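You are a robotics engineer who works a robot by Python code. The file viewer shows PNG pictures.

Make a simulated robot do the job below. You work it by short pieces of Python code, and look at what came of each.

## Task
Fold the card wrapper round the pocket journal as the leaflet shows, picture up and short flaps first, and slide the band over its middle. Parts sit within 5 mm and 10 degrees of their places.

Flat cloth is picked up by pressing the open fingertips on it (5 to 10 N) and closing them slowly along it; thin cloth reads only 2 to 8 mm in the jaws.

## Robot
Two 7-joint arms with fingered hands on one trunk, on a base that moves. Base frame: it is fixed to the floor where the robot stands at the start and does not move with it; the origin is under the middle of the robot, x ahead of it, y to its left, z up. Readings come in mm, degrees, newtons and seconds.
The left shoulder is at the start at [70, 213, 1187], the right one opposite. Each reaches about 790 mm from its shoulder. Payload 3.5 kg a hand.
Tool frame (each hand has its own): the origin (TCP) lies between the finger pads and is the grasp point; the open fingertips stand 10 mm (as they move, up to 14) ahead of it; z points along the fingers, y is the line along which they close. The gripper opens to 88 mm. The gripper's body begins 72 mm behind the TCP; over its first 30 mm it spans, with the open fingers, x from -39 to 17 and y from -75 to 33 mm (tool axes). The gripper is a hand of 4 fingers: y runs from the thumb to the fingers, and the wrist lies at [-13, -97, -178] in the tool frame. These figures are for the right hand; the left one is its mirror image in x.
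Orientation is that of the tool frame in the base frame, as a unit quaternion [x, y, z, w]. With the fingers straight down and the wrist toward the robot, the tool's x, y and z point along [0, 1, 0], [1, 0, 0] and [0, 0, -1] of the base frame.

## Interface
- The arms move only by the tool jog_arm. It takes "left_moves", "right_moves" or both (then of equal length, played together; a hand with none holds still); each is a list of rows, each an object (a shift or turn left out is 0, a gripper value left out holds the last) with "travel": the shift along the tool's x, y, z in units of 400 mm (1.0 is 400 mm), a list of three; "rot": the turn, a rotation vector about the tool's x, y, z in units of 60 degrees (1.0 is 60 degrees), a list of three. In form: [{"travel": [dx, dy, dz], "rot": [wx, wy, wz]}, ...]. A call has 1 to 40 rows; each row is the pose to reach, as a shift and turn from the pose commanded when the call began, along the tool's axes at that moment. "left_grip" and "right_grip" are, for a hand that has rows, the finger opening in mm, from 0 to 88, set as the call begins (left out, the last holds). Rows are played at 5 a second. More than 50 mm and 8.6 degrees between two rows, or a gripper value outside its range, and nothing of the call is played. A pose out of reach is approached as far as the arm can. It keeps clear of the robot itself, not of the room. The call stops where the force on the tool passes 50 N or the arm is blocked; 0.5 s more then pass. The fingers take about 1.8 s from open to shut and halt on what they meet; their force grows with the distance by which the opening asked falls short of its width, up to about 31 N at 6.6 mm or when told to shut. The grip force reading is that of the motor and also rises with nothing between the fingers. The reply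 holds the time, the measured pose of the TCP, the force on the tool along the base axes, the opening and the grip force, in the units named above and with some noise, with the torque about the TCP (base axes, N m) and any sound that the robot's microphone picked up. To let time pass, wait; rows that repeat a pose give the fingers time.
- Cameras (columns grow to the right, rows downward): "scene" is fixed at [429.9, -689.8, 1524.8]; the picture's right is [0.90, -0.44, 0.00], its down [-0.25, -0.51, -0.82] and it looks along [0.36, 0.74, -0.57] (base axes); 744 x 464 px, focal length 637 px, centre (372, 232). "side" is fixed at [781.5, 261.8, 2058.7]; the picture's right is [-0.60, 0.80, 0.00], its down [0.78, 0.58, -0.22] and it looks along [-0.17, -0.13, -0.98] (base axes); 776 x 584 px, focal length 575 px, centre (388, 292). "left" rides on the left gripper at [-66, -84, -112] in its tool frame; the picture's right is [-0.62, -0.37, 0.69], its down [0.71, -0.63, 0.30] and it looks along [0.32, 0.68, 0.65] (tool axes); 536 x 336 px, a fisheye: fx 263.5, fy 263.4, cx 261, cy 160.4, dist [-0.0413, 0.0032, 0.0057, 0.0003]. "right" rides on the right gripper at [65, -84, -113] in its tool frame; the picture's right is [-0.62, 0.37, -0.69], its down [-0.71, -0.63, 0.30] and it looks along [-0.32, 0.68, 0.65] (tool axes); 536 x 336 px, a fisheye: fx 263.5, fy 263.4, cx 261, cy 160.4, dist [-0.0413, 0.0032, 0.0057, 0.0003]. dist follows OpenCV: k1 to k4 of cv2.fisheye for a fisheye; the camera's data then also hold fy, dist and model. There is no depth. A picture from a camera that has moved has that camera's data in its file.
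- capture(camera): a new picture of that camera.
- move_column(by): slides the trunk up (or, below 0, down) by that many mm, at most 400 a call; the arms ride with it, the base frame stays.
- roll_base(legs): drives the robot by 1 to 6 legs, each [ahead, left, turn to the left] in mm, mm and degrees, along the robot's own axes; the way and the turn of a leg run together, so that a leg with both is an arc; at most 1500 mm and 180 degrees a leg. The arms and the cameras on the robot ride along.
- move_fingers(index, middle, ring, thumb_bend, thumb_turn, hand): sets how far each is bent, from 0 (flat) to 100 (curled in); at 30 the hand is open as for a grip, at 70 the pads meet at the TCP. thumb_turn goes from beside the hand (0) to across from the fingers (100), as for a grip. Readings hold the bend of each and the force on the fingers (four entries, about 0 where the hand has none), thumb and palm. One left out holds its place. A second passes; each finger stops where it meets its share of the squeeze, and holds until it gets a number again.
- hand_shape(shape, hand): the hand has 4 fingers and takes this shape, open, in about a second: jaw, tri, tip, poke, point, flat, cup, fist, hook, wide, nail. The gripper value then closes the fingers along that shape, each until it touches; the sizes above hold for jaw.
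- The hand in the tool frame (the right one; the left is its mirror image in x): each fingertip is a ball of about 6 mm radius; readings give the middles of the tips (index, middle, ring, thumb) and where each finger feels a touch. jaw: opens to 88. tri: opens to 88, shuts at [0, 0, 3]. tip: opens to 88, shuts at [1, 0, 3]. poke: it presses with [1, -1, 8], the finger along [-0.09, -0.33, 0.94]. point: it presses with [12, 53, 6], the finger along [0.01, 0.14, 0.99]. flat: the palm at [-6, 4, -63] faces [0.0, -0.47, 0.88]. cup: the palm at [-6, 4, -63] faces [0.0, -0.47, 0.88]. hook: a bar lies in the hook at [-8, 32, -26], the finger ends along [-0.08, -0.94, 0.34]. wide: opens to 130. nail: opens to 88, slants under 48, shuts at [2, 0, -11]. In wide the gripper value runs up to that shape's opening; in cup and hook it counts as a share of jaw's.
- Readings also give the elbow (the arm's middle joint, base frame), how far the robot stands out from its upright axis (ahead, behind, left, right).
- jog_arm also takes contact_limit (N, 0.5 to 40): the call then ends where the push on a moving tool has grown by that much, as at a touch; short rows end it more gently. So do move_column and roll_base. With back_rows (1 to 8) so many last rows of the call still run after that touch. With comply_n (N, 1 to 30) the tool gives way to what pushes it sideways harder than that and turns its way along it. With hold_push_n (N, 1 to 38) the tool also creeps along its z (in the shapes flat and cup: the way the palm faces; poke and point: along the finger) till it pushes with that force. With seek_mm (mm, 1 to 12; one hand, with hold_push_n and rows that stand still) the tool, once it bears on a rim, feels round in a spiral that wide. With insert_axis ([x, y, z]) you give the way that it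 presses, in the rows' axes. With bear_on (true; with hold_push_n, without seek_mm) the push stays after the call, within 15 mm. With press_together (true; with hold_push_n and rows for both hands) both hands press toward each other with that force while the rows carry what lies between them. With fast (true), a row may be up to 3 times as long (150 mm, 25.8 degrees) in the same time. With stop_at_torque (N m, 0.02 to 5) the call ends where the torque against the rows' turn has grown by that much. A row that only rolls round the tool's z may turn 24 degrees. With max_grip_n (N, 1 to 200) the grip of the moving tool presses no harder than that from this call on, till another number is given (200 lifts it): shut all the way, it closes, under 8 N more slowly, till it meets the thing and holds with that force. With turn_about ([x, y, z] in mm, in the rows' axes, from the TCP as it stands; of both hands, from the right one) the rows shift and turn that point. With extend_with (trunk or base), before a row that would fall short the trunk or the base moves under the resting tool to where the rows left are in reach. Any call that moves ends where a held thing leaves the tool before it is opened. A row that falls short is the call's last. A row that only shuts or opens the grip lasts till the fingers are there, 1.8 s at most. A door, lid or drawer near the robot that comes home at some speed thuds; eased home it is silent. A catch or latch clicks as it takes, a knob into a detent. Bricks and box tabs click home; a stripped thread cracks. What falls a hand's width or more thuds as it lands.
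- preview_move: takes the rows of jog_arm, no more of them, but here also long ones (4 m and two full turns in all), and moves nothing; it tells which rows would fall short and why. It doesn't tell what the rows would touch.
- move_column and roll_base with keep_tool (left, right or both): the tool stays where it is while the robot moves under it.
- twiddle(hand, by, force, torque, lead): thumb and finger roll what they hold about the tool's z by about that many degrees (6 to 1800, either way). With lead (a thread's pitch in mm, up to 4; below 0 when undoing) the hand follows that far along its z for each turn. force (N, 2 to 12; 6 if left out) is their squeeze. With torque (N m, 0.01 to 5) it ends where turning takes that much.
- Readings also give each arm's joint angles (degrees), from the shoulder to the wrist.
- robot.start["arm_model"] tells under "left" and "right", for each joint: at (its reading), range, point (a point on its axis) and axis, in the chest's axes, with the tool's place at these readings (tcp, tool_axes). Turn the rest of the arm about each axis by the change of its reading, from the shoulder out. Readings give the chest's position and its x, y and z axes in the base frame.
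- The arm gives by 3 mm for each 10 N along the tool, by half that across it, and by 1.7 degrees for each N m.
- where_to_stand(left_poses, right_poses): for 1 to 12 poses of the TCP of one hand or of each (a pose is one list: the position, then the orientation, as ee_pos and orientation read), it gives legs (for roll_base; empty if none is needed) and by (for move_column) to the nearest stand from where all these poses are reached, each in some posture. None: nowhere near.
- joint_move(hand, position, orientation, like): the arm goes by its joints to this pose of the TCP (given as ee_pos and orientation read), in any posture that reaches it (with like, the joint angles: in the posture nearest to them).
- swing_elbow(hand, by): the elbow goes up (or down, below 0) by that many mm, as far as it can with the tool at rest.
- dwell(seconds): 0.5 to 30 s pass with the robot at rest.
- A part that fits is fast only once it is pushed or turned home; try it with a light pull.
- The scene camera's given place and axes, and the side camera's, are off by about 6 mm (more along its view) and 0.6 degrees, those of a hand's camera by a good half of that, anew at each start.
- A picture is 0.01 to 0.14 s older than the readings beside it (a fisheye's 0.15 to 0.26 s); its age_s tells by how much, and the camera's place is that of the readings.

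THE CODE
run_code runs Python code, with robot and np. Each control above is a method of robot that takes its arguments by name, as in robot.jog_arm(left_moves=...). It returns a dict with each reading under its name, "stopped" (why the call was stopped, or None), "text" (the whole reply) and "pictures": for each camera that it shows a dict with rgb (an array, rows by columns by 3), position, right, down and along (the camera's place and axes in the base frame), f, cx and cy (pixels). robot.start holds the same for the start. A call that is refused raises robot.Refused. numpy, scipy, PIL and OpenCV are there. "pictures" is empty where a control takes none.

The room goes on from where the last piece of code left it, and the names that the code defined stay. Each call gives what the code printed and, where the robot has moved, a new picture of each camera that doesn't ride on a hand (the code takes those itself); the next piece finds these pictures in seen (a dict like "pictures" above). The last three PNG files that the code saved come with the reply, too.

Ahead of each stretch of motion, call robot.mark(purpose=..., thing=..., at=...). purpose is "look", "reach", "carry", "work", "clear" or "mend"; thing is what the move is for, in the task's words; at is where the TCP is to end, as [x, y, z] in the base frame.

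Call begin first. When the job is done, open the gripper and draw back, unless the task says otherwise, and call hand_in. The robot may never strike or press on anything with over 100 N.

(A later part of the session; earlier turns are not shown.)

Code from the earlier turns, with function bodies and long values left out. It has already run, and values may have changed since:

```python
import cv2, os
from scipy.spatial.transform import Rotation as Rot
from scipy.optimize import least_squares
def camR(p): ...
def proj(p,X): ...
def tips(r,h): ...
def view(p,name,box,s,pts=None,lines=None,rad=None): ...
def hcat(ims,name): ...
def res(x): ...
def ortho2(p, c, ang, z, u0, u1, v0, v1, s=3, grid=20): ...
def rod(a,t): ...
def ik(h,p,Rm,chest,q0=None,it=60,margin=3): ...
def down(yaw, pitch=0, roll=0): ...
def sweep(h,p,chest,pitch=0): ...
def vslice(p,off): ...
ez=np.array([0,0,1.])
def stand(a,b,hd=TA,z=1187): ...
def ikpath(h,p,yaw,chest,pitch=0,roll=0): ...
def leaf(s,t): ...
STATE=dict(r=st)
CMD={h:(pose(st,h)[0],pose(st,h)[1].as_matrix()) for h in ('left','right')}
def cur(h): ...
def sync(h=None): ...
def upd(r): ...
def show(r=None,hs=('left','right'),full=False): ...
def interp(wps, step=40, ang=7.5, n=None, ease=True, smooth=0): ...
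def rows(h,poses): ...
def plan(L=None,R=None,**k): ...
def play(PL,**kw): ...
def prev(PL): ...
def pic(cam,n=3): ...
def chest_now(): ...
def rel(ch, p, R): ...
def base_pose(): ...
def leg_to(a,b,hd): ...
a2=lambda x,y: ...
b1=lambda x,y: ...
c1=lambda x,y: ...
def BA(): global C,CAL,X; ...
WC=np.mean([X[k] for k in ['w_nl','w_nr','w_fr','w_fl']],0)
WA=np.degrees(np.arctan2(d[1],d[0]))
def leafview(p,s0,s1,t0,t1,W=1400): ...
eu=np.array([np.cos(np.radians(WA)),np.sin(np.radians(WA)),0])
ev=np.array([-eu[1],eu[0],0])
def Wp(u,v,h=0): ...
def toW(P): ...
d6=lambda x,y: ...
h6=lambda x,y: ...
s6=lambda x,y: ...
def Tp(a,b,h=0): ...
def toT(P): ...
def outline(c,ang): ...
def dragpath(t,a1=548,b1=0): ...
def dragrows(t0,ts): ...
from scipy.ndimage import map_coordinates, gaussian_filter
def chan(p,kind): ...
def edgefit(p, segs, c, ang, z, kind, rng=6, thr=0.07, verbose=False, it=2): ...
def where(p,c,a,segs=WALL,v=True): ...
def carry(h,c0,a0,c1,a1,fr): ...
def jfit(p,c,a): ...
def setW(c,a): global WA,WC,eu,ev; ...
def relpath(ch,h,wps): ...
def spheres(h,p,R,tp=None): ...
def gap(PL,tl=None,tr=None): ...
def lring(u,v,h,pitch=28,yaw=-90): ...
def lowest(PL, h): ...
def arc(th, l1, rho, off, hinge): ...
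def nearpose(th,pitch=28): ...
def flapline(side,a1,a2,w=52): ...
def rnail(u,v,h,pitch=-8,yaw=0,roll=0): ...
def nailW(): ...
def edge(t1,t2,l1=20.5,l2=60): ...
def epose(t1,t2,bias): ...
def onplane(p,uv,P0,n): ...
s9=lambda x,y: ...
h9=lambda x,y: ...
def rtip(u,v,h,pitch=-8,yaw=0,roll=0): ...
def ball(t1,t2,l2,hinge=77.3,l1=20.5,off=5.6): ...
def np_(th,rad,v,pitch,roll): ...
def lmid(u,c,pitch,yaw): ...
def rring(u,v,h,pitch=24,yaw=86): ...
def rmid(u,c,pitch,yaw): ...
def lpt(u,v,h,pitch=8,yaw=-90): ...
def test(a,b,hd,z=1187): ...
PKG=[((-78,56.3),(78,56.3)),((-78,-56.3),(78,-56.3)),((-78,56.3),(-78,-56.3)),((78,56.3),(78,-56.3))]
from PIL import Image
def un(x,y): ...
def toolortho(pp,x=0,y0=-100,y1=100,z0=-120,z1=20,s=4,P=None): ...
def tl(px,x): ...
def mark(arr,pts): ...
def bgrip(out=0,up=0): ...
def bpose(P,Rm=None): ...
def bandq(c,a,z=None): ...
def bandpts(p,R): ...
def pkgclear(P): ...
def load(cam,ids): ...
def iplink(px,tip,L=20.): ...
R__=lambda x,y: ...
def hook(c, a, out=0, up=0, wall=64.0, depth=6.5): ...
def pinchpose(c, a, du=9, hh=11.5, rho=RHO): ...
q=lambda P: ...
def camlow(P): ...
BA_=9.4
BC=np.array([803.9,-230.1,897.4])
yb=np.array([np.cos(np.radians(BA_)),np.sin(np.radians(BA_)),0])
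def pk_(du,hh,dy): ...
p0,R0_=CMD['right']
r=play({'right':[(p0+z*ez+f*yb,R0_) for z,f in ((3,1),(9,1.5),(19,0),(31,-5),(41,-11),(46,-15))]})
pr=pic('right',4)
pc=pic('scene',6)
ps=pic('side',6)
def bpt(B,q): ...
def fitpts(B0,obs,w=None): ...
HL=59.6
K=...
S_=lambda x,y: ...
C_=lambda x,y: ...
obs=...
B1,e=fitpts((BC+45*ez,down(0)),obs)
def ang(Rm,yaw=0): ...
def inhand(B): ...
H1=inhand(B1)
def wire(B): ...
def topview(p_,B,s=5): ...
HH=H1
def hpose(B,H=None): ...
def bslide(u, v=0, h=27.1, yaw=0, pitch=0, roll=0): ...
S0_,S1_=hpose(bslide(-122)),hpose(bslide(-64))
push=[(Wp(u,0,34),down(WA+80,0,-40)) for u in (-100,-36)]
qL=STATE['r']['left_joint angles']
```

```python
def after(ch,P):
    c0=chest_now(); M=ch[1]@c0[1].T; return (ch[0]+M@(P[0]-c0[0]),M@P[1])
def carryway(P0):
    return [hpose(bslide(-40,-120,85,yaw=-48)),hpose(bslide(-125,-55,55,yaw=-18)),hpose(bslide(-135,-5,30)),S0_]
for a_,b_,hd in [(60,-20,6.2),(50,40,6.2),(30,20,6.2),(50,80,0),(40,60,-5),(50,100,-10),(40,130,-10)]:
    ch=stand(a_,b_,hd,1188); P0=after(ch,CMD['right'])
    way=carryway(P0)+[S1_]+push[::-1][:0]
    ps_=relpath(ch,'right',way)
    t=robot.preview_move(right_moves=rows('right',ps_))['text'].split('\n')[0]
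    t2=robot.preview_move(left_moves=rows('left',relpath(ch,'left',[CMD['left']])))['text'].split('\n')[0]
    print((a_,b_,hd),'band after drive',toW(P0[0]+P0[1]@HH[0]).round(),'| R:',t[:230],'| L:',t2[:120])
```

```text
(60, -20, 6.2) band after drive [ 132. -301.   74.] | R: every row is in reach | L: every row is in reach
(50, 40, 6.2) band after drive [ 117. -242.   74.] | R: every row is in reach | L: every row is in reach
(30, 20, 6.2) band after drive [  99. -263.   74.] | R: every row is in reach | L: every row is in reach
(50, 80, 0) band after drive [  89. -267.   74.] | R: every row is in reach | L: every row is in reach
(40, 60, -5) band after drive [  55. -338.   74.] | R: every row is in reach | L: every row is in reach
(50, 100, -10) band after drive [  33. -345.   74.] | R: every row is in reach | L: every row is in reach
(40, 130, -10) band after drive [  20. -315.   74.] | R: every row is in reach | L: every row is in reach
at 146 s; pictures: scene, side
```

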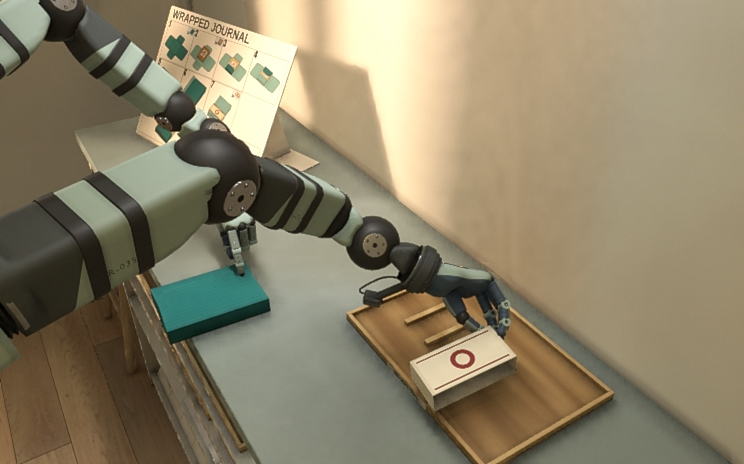

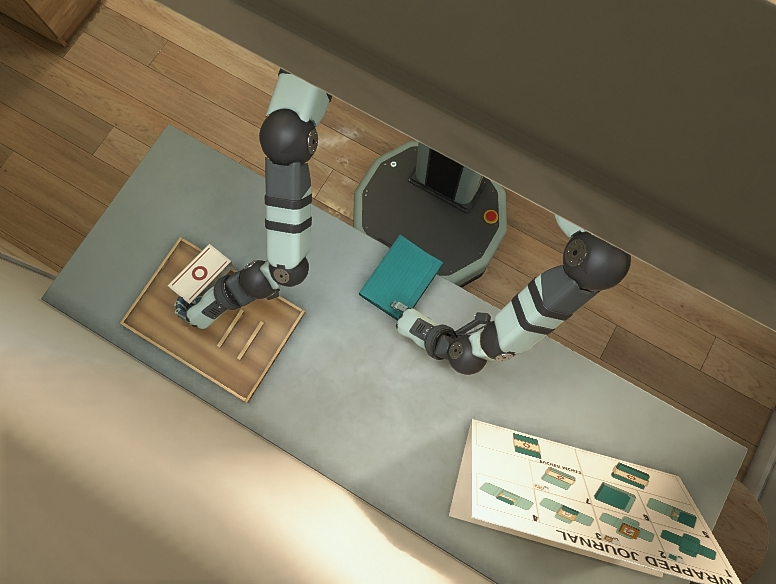

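```python
lg=leg_to(50,40,6.2); print(lg)
r=upd(robot.roll_base(legs=[lg],keep_tool='left')); show(r); sync()
pr=pic('right',4); pc=pic('scene',6); ps=pic('side',6); pl=pic('left',4)
p_,R_=cur('right'); B2=(p_+R_@HH[0],R_@HH[1])
view(pr,'r.png',(60,20,420,336),3,lines=wire(B2))
c2,a2=edgefit(ps,PKG,WC,WA,WC[2]+24.5,'green',verbose=True); print('package',toW(c2).round(1),round(a2-WA,2)); print(PKG)
ortho2(ps,WC,WA,WC[2]+24.5,-110,110,-100,100,s=4,grid=20)[0].save('b.png')
```

```text
[-106.29673762471992, 101.05117403256217, -0.13259904597249772]
t 149.8 stopped None base [41.3, 42.4, 6.5] chest [44.9, 44.6, 1188.9]
  left [605.2 178.8 880.8] y [0.042, -0.987, 0.154] z [0.005, -0.153, -0.988] F [1.2, 1.2, 5.1] M [-0.25, 0.08, 0.08] w 0.0 g 0.1 point
     q [96.7, 16.3, 34.5, 57.2, -13.6, -51.0, -92.1] ff [4.8, 0.1, 0.0, 0.1, 0.0, 0.0] tips [[-12.7, 52.5, -0.5], [7.1, -6.3, -47.8], [21.2, -8.4, -52.6], [-15.2, 25.9, -22.2]]
  right [ 725.7 -115.4  926.3] y [0.987, 0.162, -0.003] z [0.131, -0.807, -0.576] F [-0.7, 0.3, 0.6] M [0.05, 0.01, 0.0] w 0.0 g 19.8 wide
     q [100.7, -14.9, 13.4, 55.8, 58.5, 4.8, -32.5] ff [11.8, 6.8, 1.4, 0.1, 20.5, 0.0] tips [[3.7, 4.9, 2.8], [-11.0, 1.1, 2.7], [-22.6, -1.6, -0.4], [0.1, -5.4, 1.0]]
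   left_still pressing with 4
   left_touch [[-11.8, 52.3, 4.3], None, None, None]
   right_touch [[5.5, 2.7, 2.3], [-10.5, -2.1, 2.4], [-20.2, -5.2, -1.6], [-1.1, -2.2, 1.8]]
  n 161 grow 0.06 {0: 0.2, 1: 0.1, 2: -0.4, 3: -0.1}
package [2.2 0.7 0. ] 0.02
[((-78, 56.3), (78, 56.3)), ((-78, -56.3), (78, -56.3)), ((-78, 56.3), (-78, -56.3)), ((78, 56.3), (78, -56.3))]
at 150 s; pictures: scene, side, r.png, b.png
```

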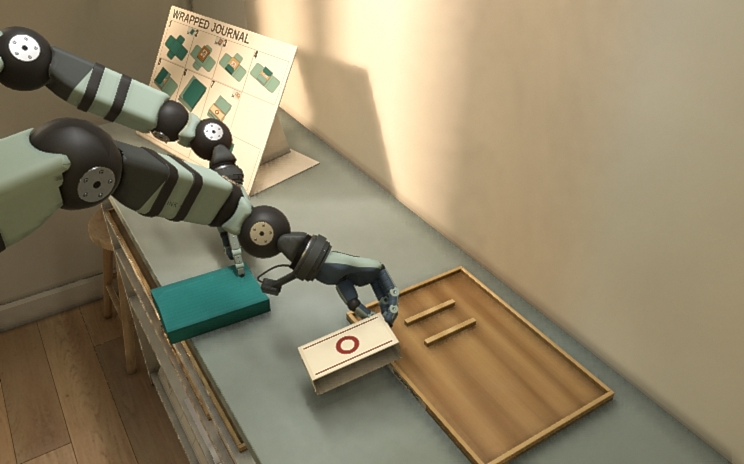

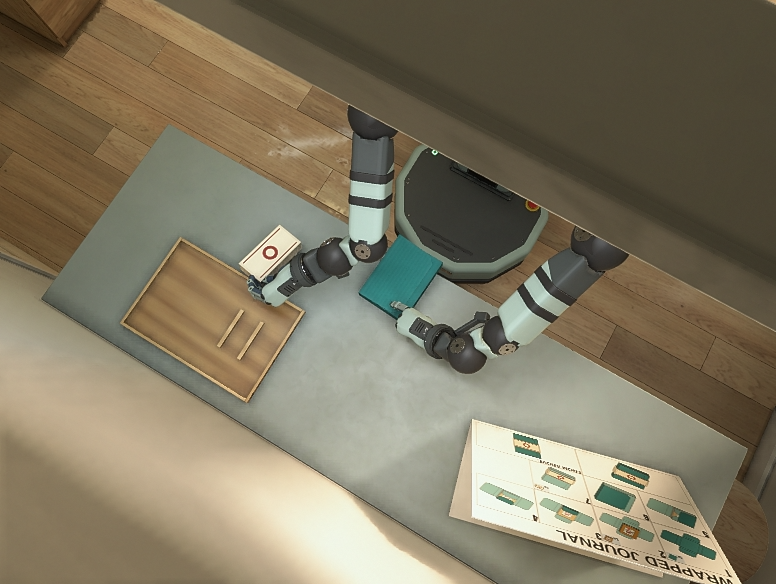

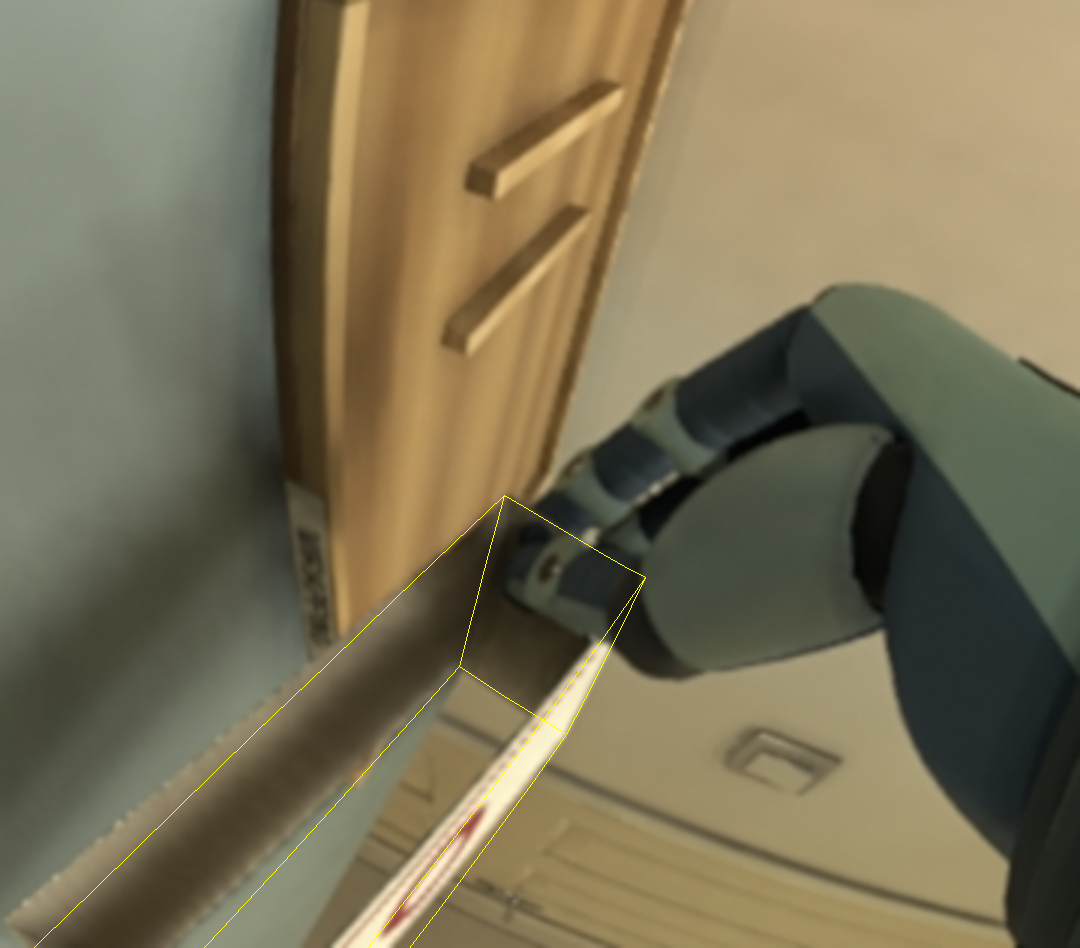

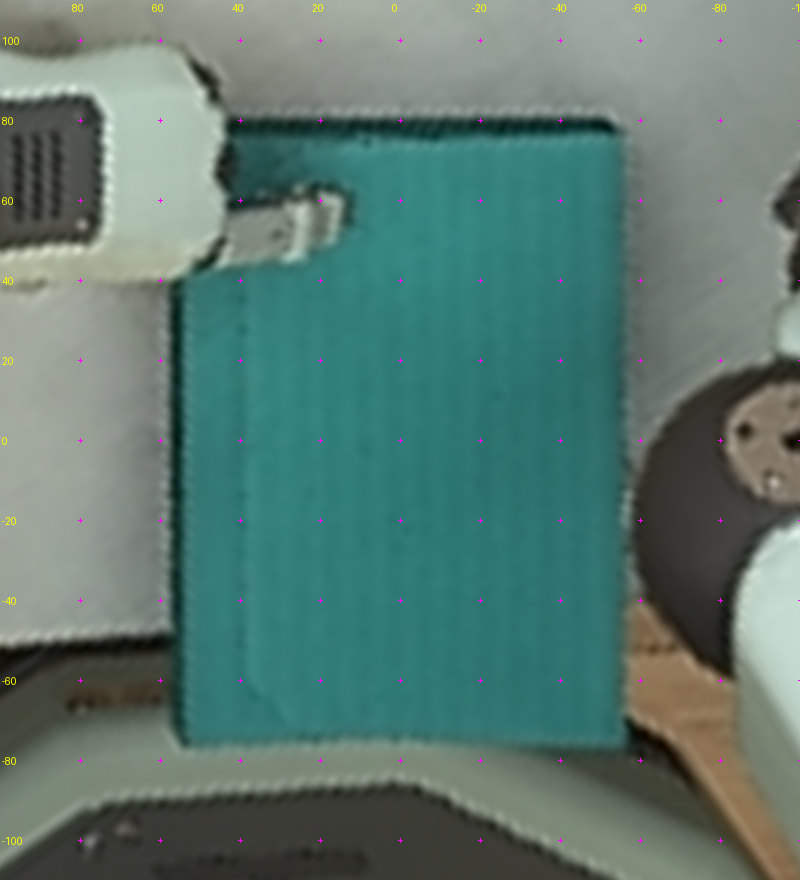

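```python
from scipy.special import erf
def tex(x,y,sg):
    st_=lambda d:0.5*(1+erf(d/(sg*1.414))); rr_=np.hypot(x,y)
    return st_(15.4-rr_)-st_(9.3-rr_)+(st_(24.75-np.abs(x))-st_(22.25-np.abs(x)))*st_(52.8-np.abs(y))
def pixrays(p_,uv):
    u,v=uv[:,0],uv[:,1]
    if p_.get('model')=='fisheye':
        x=(u-p_['cx'])/p_['f']; y=(v-p_['cy'])/p_['fy']; td=np.hypot(x,y)+1e-9; k=p_['dist']; th=td.copy()
        for i in range(20): th=td/(1+k[0]*th**2+k[1]*th**4+k[2]*th**6+k[3]*th**8)
        d=np.c_[x/td*np.sin(th),y/td*np.sin(th),np.cos(th)]
    else: d=np.c_[(u-p_['cx'])/p_['f'],(v-p_['cy'])/p_['f'],np.ones(len(u))]
    return d@camR(p_)
def onband(p_,d,B):
    o=(p_['position']-B[0])@B[1]; db=d@B[1]; return o+db*(-o[2]/db[:,2])[:,None]
def texfit(B0,pics,verbose=True,its=(3.,1.5,0,0),dof=None):
    B=B0
    for extra in its:
        D=[]
        for p_ in pics:
            c=proj(p_,bpt(B,[K[k] for k in ('nl','nr','fr','fl')])); Hh,Ww=p_['rgb'].shape[:2]
            u0,v0=np.maximum(c.min(0)-8,0).astype(int); u1,v1=np.minimum(c.max(0)+8,[Ww,Hh]).astype(int)
            U,V=np.meshgrid(np.arange(u0,u1),np.arange(v0,v1)); U=U.ravel(); V=V.ravel()
            d=pixrays(p_,np.c_[U+.5,V+.5]); q=onband(p_,d,B); m=(np.abs(q[:,0])<27.3)&(np.abs(q[:,1])<56.5)
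            mmpp=np.linalg.norm(B[0]-p_['position'])/p_['f']
            G=p_['rgb'][...,1].astype(float)
            if extra: G=gaussian_filter(G,min(extra/mmpp,extra*.5))
            Rr_=p_['rgb'][...,0].astype(float); m&=(Rr_[V,U]>=p_['rgb'][V,U,1]*.97)
            D.append((p_,d[m],G[V[m],U[m]],np.hypot(.55*mmpp,min(extra,extra*.5*mmpp))))
        def mk(x):
            if dof is not None: x=x*np.array(dof)
            return (B[0]+x[:3],Rot.from_rotvec(x[3:]/60).as_matrix()@B[1])
        def f(x):
            Bx=mk(x); out=[]
            for p_,d,g,sg in D:
                q=onband(p_,d,Bx); t=tex(q[:,0],q[:,1],sg); A=np.c_[np.ones(len(t)),q[:,0]/30,q[:,1]/60,(q[:,1]/60)**2,t]
                co=np.linalg.lstsq(A,g,rcond=None)[0]; out.append((A@co-g)/abs(co[0])*np.sqrt(1500/len(t)))
            return np.r_[np.concatenate(out),x*.003]
        s=least_squares(f,np.zeros(6),loss='soft_l1',f_scale=.08,diff_step=None,x_scale=1.); B=mk(s.x)
    if verbose: print('  texfit rms',np.sqrt(np.mean(s.fun**2)).round(3),[len(d[1]) for d in D])
    return B
B2f=texfit(B2,[ps,pc]); H2=inhand(B2f)
print('change in hand: rotvec tool',np.degrees(Rot.from_matrix(H2[1]@H1[1].T).as_rotvec()).round(1),'band axes',np.degrees(Rot.from_matrix(H1[1].T@H2[1]).as_rotvec()).round(1),(H2[0]-H1[0]).round(1))
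print('tips in band frame',((tips(STATE['r'],'right')-B2f[0])@B2f[1]).round(1))
view(pr,'r.png',(30,20,420,336),3,lines=wire(B2f))
hcat([view(ps,None,(220,200,330,320),7,lines=wire(B2f)),view(pc,None,(280,280,420,410),6,lines=wire(B2f))],'a.png')
```

```text
texfit rms 0.051 [1378, 2833]
change in hand: rotvec tool [-0.1  0.4  3.2] band axes [-2.5  0.6  1.9] [2.5 0.3 0.4]
tips in band frame [[22.  62.8 23.7]
 [13.2 63.2 11.3]
 [ 8.8 63.6 -0.2]
 [19.2 53.8 17.9]]
at 150 s; pictures: r.png, a.png
```

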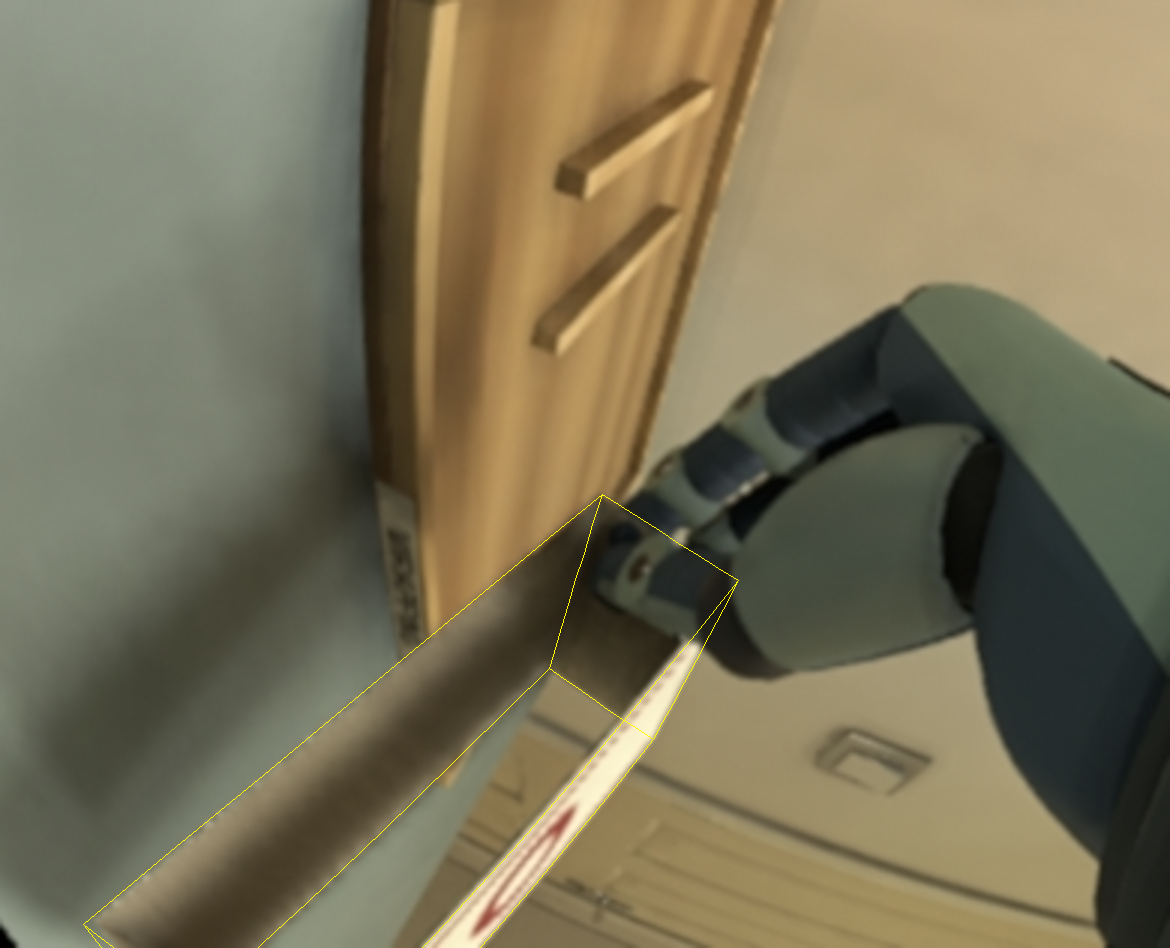

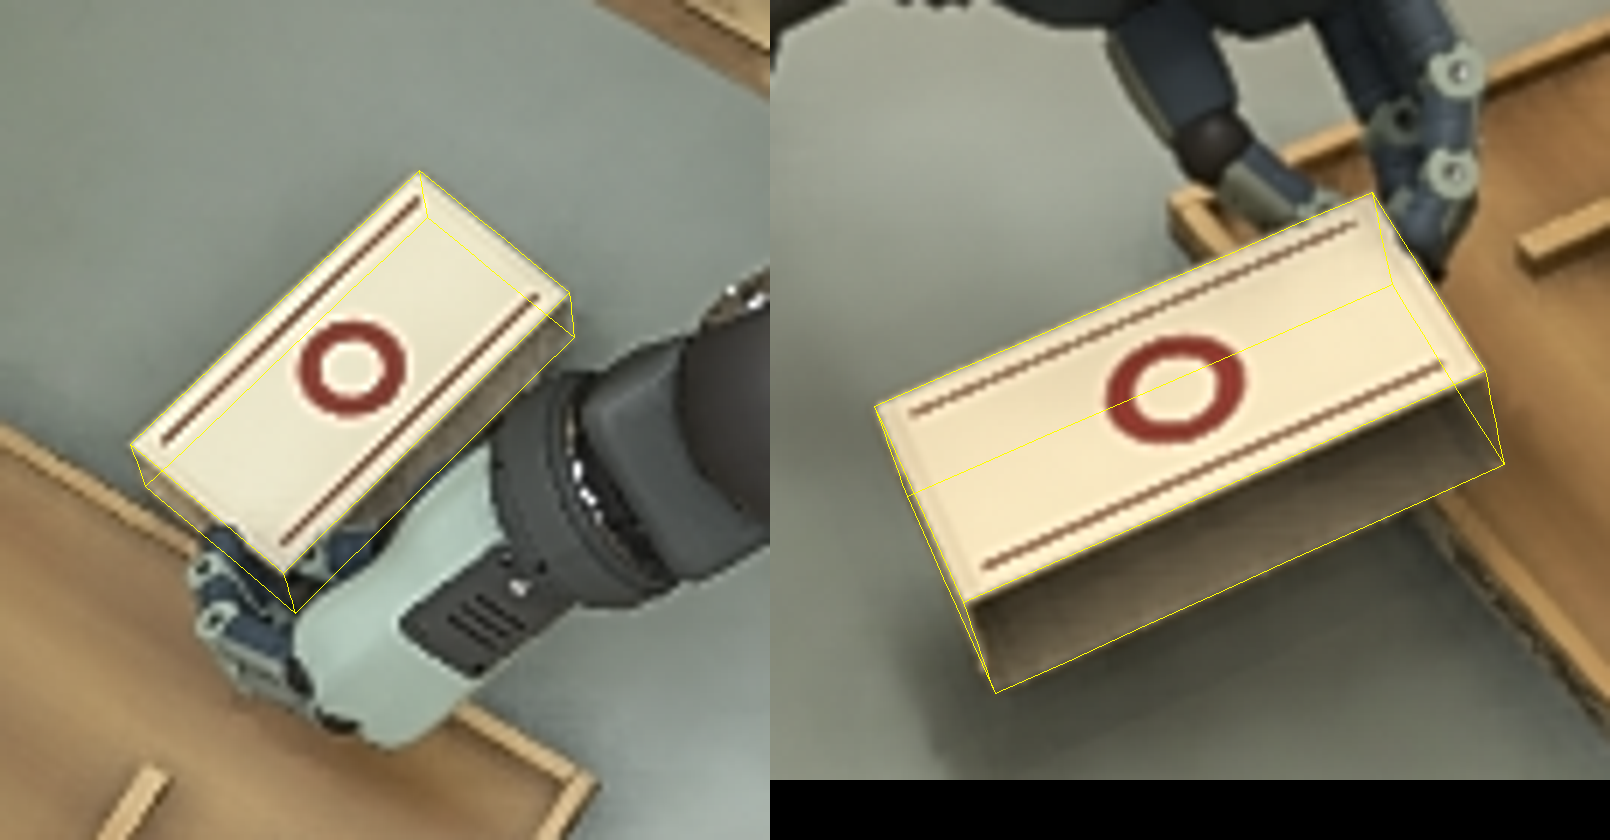

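```python
HH=H2
print('band now',toW(B2f[0]).round(),ang(B2f[1],WA+90))
def bnow(P): return (P[0]+P[1]@HH[0],P[1]@HH[1])
def boxclear(P,ra=0):
    w=toW(P); d=np.stack([np.maximum(np.abs(w[:,0])-78,0),np.maximum(np.abs(w[:,1])-57,0),np.maximum(np.abs(w[:,2]-12)-13.5,0)],1)
    return (np.linalg.norm(d,axis=1)-ra).min()
def tabclear(P,ra=0):
    t=toT(P); d=np.stack([np.maximum(496.4-t[:,0],0),np.maximum(t[:,2]+1.3,0)],1); return (np.linalg.norm(d,axis=1)-ra).min()
GRID=np.array([(x,y,z) for x in np.linspace(-30,30,5) for y in np.linspace(-HL,HL,13) for z in (0,31)])
def report(PL):
    for nm,fn in (('band-pkg',lambda P:boxclear(bpt(bnow(P),GRID))),('band-table',lambda P:tabclear(bpt(bnow(P),GRID))),('hand-pkg',lambda P:boxclear(*spheres('right',*P))),('hand-table',lambda P:tabclear(*spheres('right',*P)))):
        print(nm,[int(fn(P)) for P in PL['right']])
    print('hands',gap(PL))
way=[hpose(bslide(40,-205,84,yaw=-80,roll=-6)),hpose(bslide(-60,-150,80,yaw=-52,roll=-3)),hpose(bslide(-128,-70,55,yaw=-22)),hpose(bslide(-134,-14,33,yaw=-4)),hpose(bslide(-122,0,27.1))]
PL=plan(R=way,step=30,ang=6,smooth=2); print(len(PL['right'])); report(PL); rr=prev(PL)
```

```text
band now [ 116. -243.   72.] [-8.7 -7.8 95.2]
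20
band-pkg [146, 143, 134, 121, 105, 91, 77, 64, 50, 36, 22, 12, 8, 3, 0, 1, 9, 14, 15, 14]
band-table [34, 42, 49, 49, 48, 47, 47, 47, 46, 45, 42, 38, 34, 32, 34, 37, 40, 42, 41, 38]
hand-pkg [44, 47, 50, 54, 56, 55, 50, 45, 39, 32, 22, 12, 8, 16, 27, 36, 42, 46, 47, 46]
hand-table [53, 52, 50, 49, 48, 48, 47, 47, 47, 45, 42, 42, 47, 56, 67, 73, 78, 80, 79, 75]
hands [98, 100, 106, 118, 124, 112, 103, 101, 107, 115, 124, 131, 136, 144, 153, 162, 168, 173, 175, 170]
right hand would fall short: row 14, 15, 16, 17, 18, 19 (row 14: the arm would meet the robot's body; short by 12.0 mm and 3.0 degrees; another posture of the arm reaches the last pose; with extend_with the robot looks for a place from which the rows are in reach)
right fingertips at the last pose, as now bent (base frame): [[391.0, 163.0, 864.0], [400.0, 163.0, 877.0], [403.0, 164.0, 888.0], [395.0, 154.0, 869.0]]
at 150 s; pictures: scene, side
```

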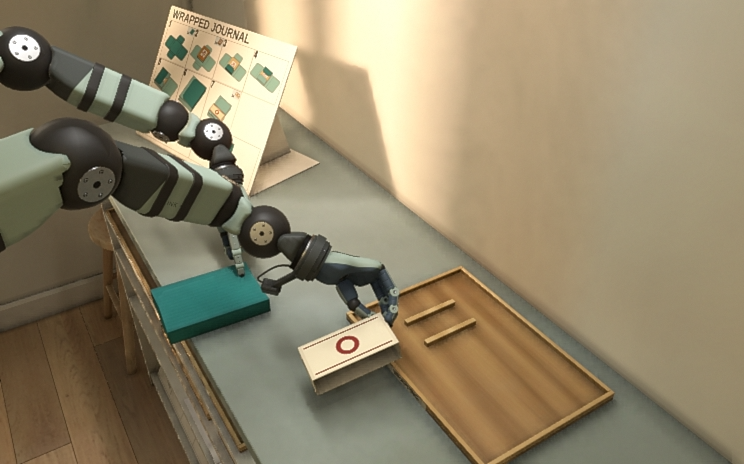

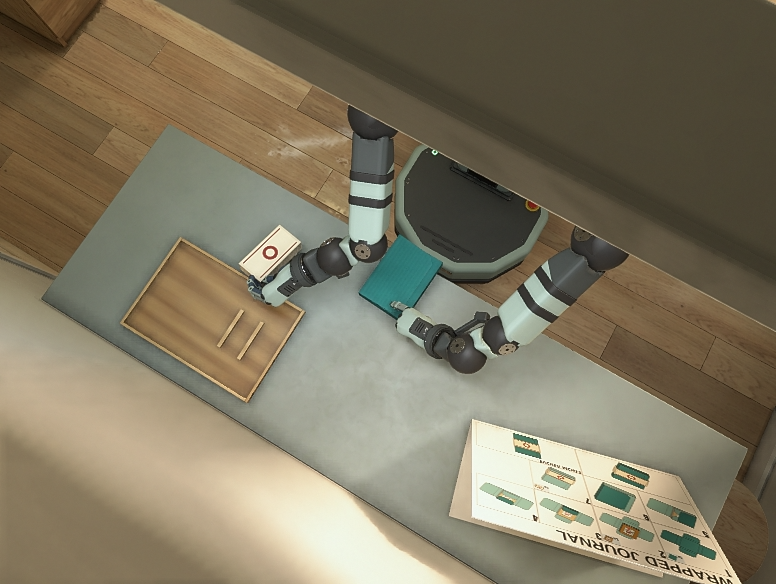

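```python
cands={
 'A':[bslide(50,-200,88,yaw=-76,roll=-6),bslide(-30,-140,92,yaw=-46,roll=-3),bslide(-95,-55,88,yaw=-16),bslide(-122,-6,66,yaw=-2),bslide(-123,0,42),bslide(-120,0,27.1)],
 'B':[bslide(45,-200,88,yaw=-66,roll=-6),bslide(-35,-140,92,yaw=-30,roll=-3),bslide(-95,-60,88,yaw=-6),bslide(-122,-6,66,yaw=0),bslide(-123,0,42),bslide(-120,0,27.1)]}
PLs={}
for k,w_ in cands.items():
    PLs[k]=plan(R=[hpose(b) for b in w_],step=28,ang=6,smooth=2); print(k,len(PLs[k]['right'])); report(PLs[k])
    ext=PLs[k]['right']+[hpose(bslide(u,0,hh)) for u,hh in ((-100,27),(-80,28),(-62,33))]
    print(robot.preview_move(right_moves=rows('right',ext))['text'].split('\n')[0])
```

```text
A 21
band-pkg [146, 144, 135, 123, 107, 92, 79, 66, 54, 44, 36, 32, 32, 31, 31, 29, 24, 15, 7, 11, 12]
band-table [35, 42, 49, 52, 52, 53, 54, 55, 56, 57, 58, 58, 58, 58, 58, 56, 52, 48, 44, 39, 36]
hand-pkg [45, 47, 51, 55, 60, 61, 56, 52, 48, 43, 36, 32, 32, 32, 31, 32, 37, 45, 47, 46, 44]
hand-table [54, 53, 53, 52, 52, 53, 54, 55, 57, 58, 58, 59, 59, 59, 63, 69, 76, 81, 83, 79, 73]
hands [98, 100, 105, 114, 126, 115, 102, 94, 93, 97, 103, 106, 109, 115, 124, 133, 145, 157, 158, 163, 169]
every row is in reach
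B 22
band-pkg [148, 147, 141, 131, 117, 102, 90, 80, 69, 59, 50, 42, 35, 32, 31, 31, 29, 24, 16, 9, 12, 12]
band-table [34, 40, 45, 50, 52, 52, 52, 53, 54, 55, 56, 57, 58, 58, 58, 58, 56, 53, 51, 46, 40, 36]
hand-pkg [45, 48, 51, 55, 59, 64, 61, 56, 53, 50, 46, 41, 35, 32, 32, 31, 36, 43, 49, 50, 47, 44]
hand-table [54, 54, 53, 53, 52, 52, 53, 53, 54, 56, 57, 58, 58, 59, 61, 66, 74, 81, 86, 85, 80, 73]
hands [100, 103, 110, 120, 132, 124, 113, 104, 101, 103, 108, 114, 115, 118, 123, 132, 142, 152, 162, 161, 164, 169]
every row is in reach
at 150 s; pictures: scene, side
```

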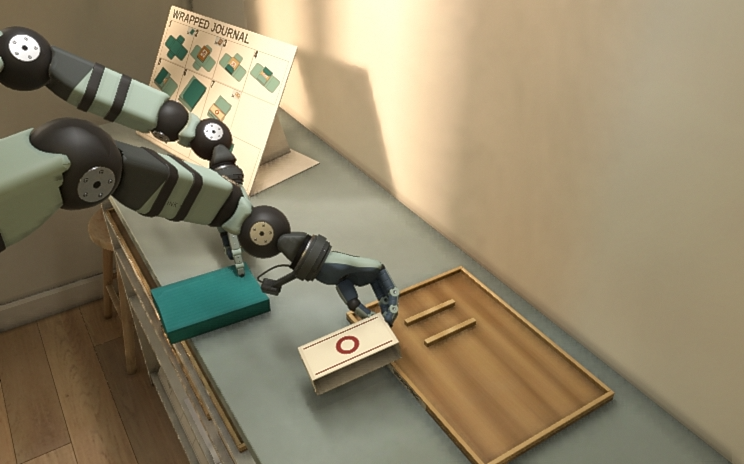

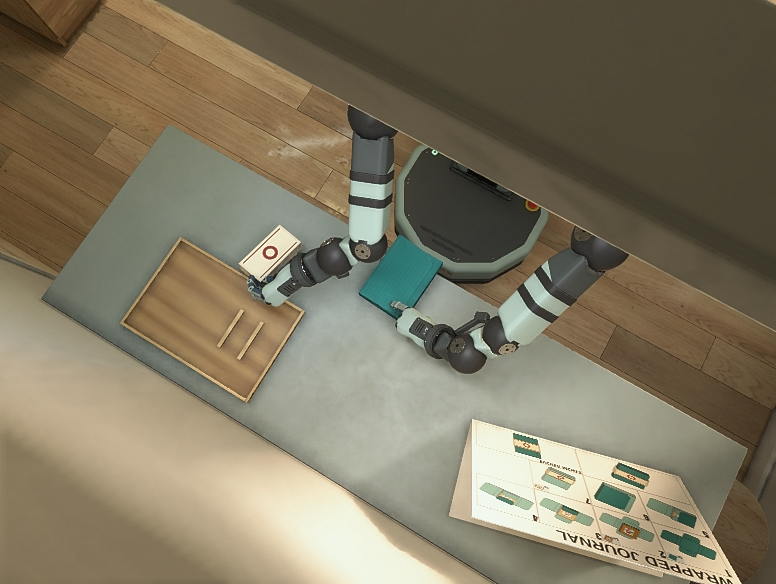

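```python
robot.mark(purpose='carry',thing='band',at=PLs['B']['right'][-1][0].round().tolist())
PL={'right':PLs['B']['right']+[PLs['B']['right'][-1]]}
r=play(PL); show(r)
def look(n=5):
    global pr,pc,ps,pl
    pr=pic('right',n); pc=pic('scene',n); ps=pic('side',n+2); pl=pic('left',n)
look()
B3=bnow(cur('right'))
def pkgwire(c=None,a=None,h0=-1.3,h1=24.5,L=78,W=56.3):
    c=WC if c is None else c; a=WA if a is None else a; M=rod(ez,np.radians(a))
    t=[c+M@np.array([u,v,h1]) for u,v in ((-L,W),(-L,-W),(L,-W),(L,W),(-L,W))]; b=[q+(h0-h1)*ez for q in t]
    return [t,b]+[[t[i],b[i]] for i in range(4)]
hcat([view(ps,None,(350,170,490,320),6,lines=wire(B3)),view(pc,None,(70,250,280,390),4.5,lines=wire(B3))],'a.png')
view(pr,'r.png',(30,20,420,336),3,lines=wire(B3)); view(pl,'l.png',(236,0,536,200),4,lines=wire(B3))
```

```text
t 154.8 stopped None base [41.4, 42.3, 6.5] chest [43.3, 45.2, 1189.5]
  left [605.2 177.9 879.8] y [0.04, -0.987, 0.153] z [0.003, -0.153, -0.988] F [0.6, -0.5, 3.9] M [-0.22, 0.06, 0.02] w 80.5 g 0.1 point
     q [96.4, 16.1, 34.4, 56.9, -13.6, -51.1, -92.1] ff [3.9, 0.1, 0.0, 0.0, 0.0, 0.1] tips [[-10.9, 52.8, 0.4], [7.1, -6.3, -47.8], [21.2, -8.4, -52.6], [-15.2, 25.9, -22.2]]
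  right [393.6 159.1 870.2] y [-0.254, 0.95, -0.183] z [0.806, 0.103, -0.583] F [0.5, 0.3, -0.1] M [0.02, -0.03, -0.01] w 0.0 g 19.7 wide
     q [106.1, -11.0, 38.2, 126.3, 4.9, 65.4, -111.8] ff [11.4, 5.9, 1.9, 0.0, 18.1, 0.0] tips [[3.3, 5.5, 2.6], [-8.2, 2.0, 3.1], [-22.8, -0.8, -1.2], [0.1, -5.4, 1.0]]
   left_still pressing with 4
   left_touch [[-10.5, 52.1, 3.6], None, None, None]
   right_touch [[2.9, 1.9, 2.3], [-7.3, -1.3, 3.7], [-20.2, -3.9, -0.6], [-1.2, -1.4, 2.1]]
   right joints allow a turn about the tool's z of [10.0, -50.0]
at 155 s; pictures: scene, side, a.png, r.png, l.png
```

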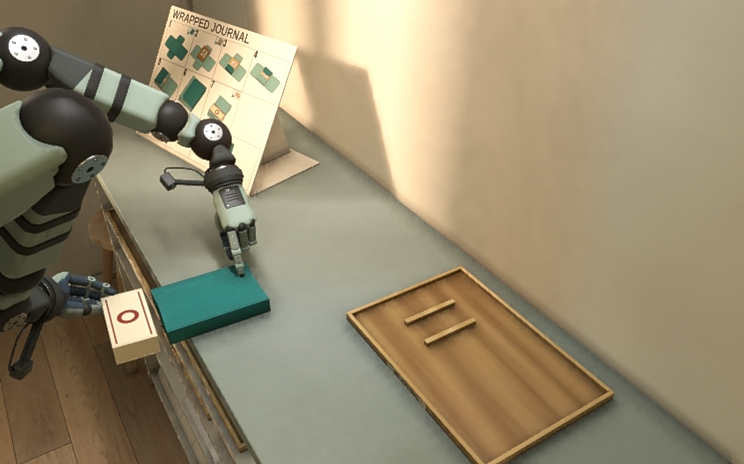

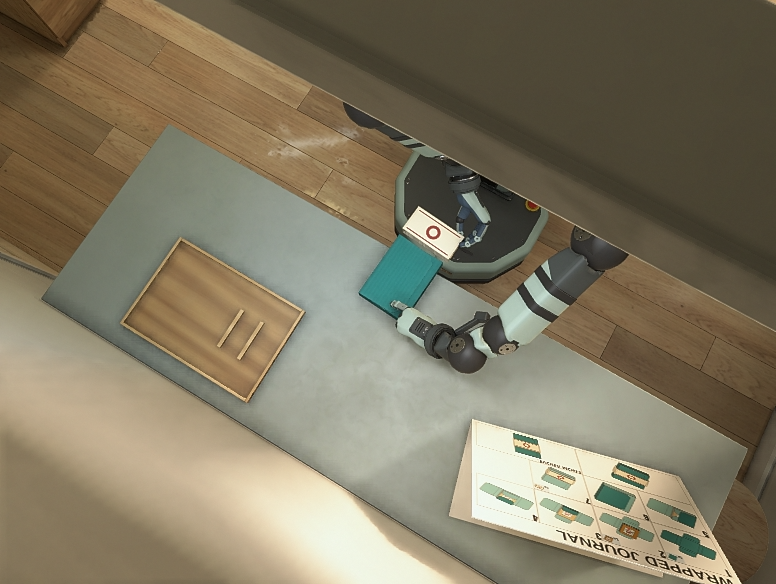

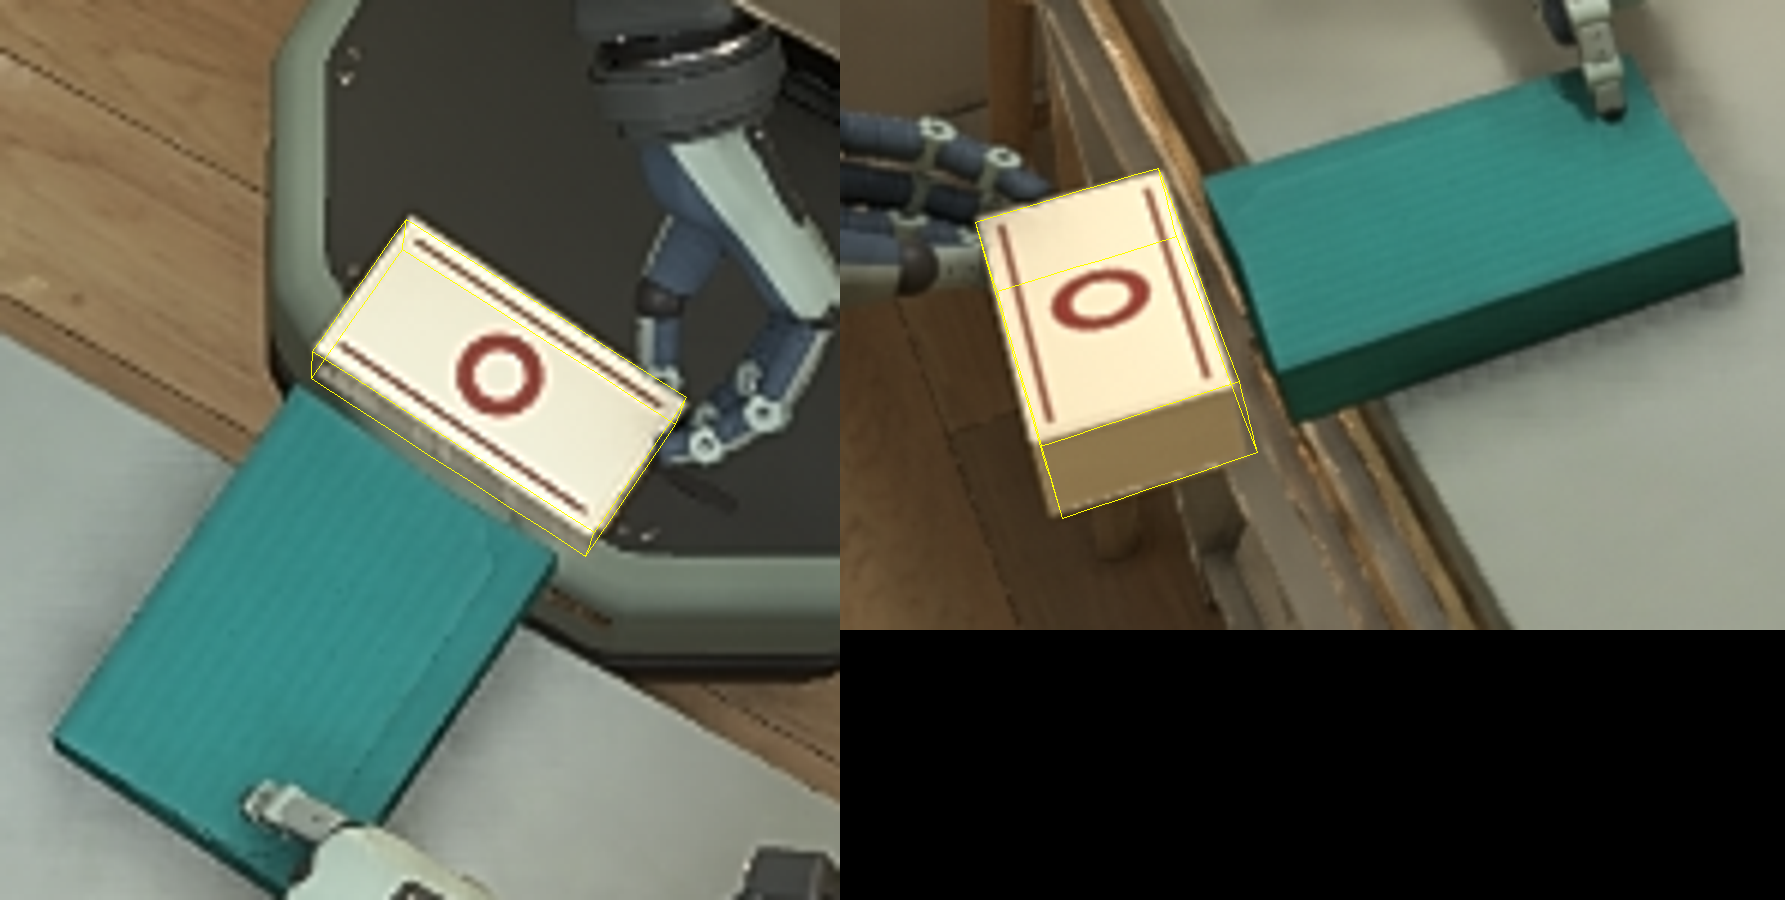

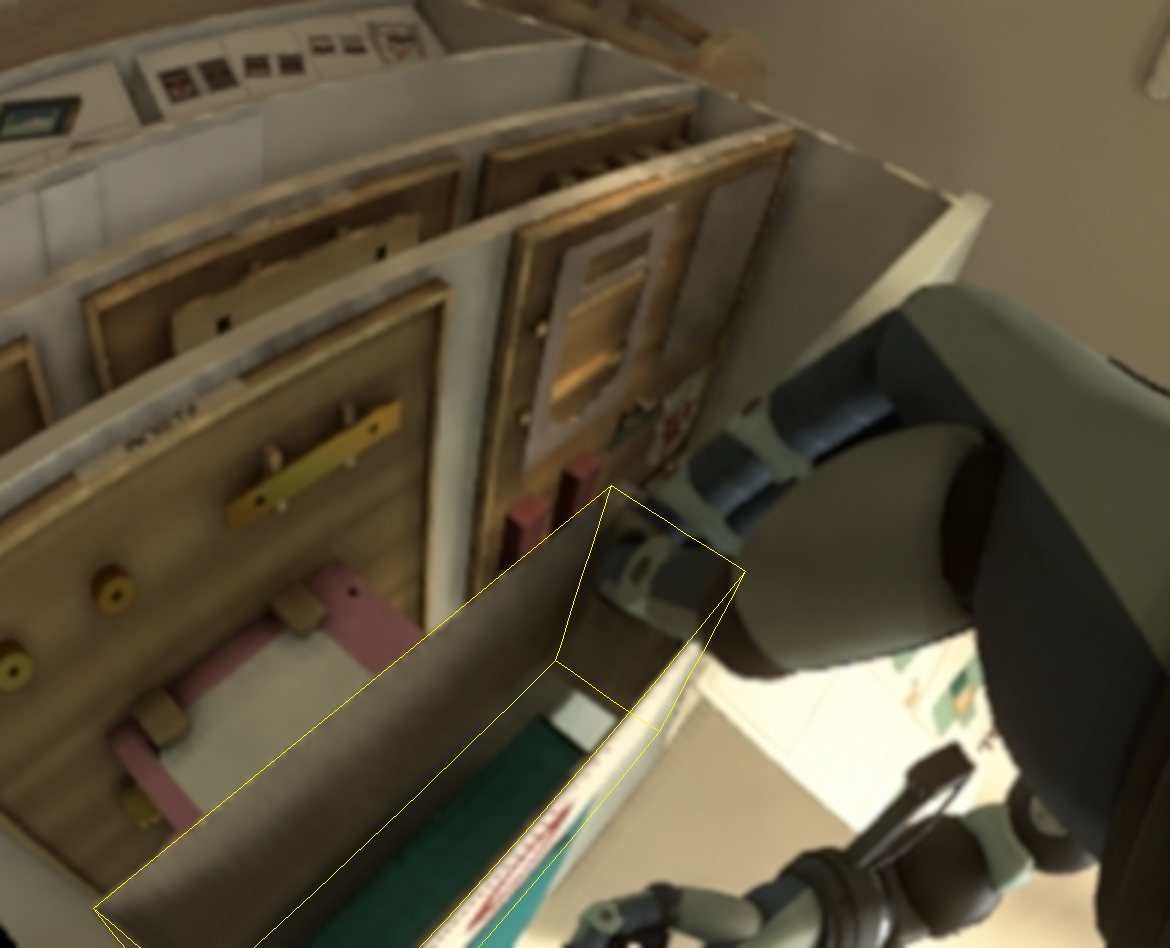

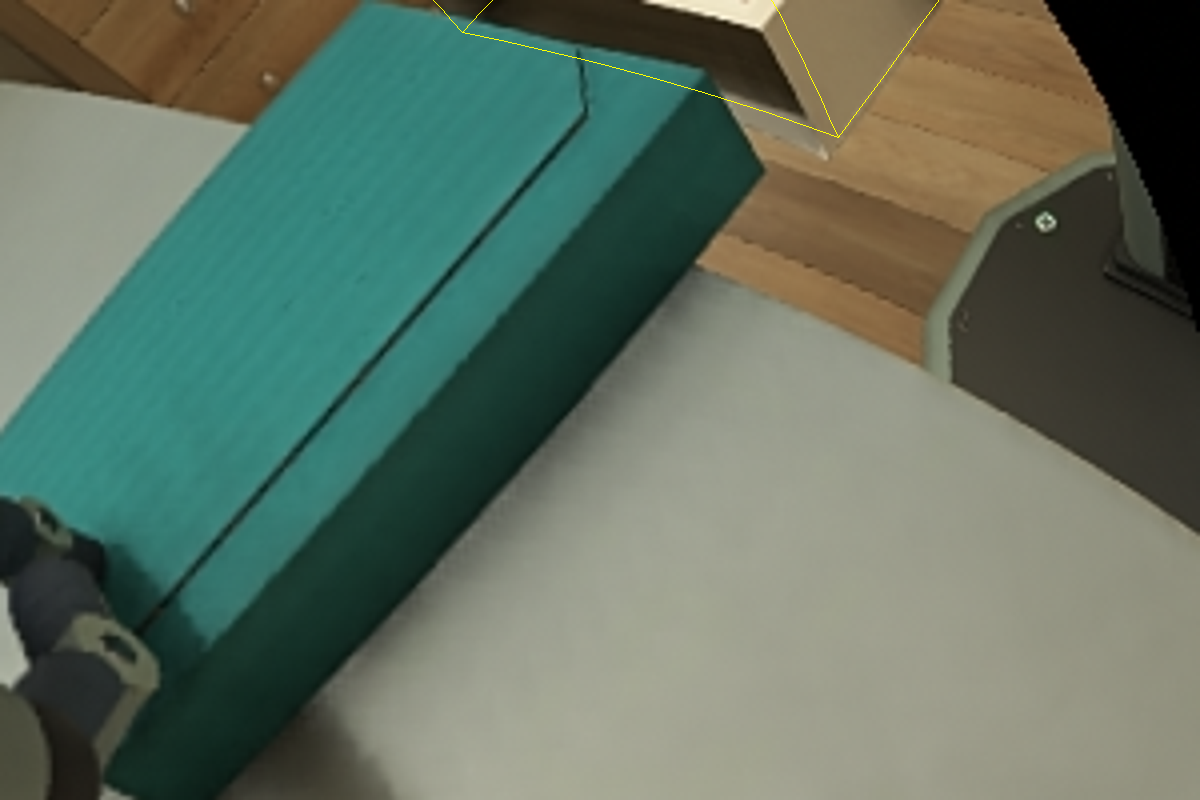

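```python
ps=pic('side',16); pc=pic('scene',16)
B3f=texfit(B3,[ps,pc]); H3=inhand(B3f)
def bdesc(B):
    e=np.degrees(Rot.from_matrix(B[1]@down(WA+90).T).as_rotvec()); return 'u,v,h',toW(B[0]).round(1).tolist(),'roll,pitch,yaw',[round(float(e@a),2) for a in (eu,ev,ez)]
print(bdesc(B3)); print(bdesc(B3f))
print('change in hand',np.degrees(Rot.from_matrix(H3[1]@H2[1].T).as_rotvec()).round(1),(H3[0]-H2[0]).round(1))
view(pc,'a.png',(130,255,280,370),11,lines=wire(B3f)+pkgwire())
view(ps,'b.png',(350,200,470,325),11,lines=wire(B3f)+pkgwire())
view(pc,'c.png',(130,255,280,370),11)
```

```text
texfit rms 0.057 [1318, 1935]
('u,v,h', [-119.7, 1.2, 27.2], 'roll,pitch,yaw', [-0.04, 0.02, 0.03])
('u,v,h', [-120.1, 1.7, 26.8], 'roll,pitch,yaw', [-0.68, 2.38, -1.39])
change in hand [0.8 2.7 0.5] [0.4 0.7 0. ]
at 155 s; pictures: a.png, b.png, c.png
```

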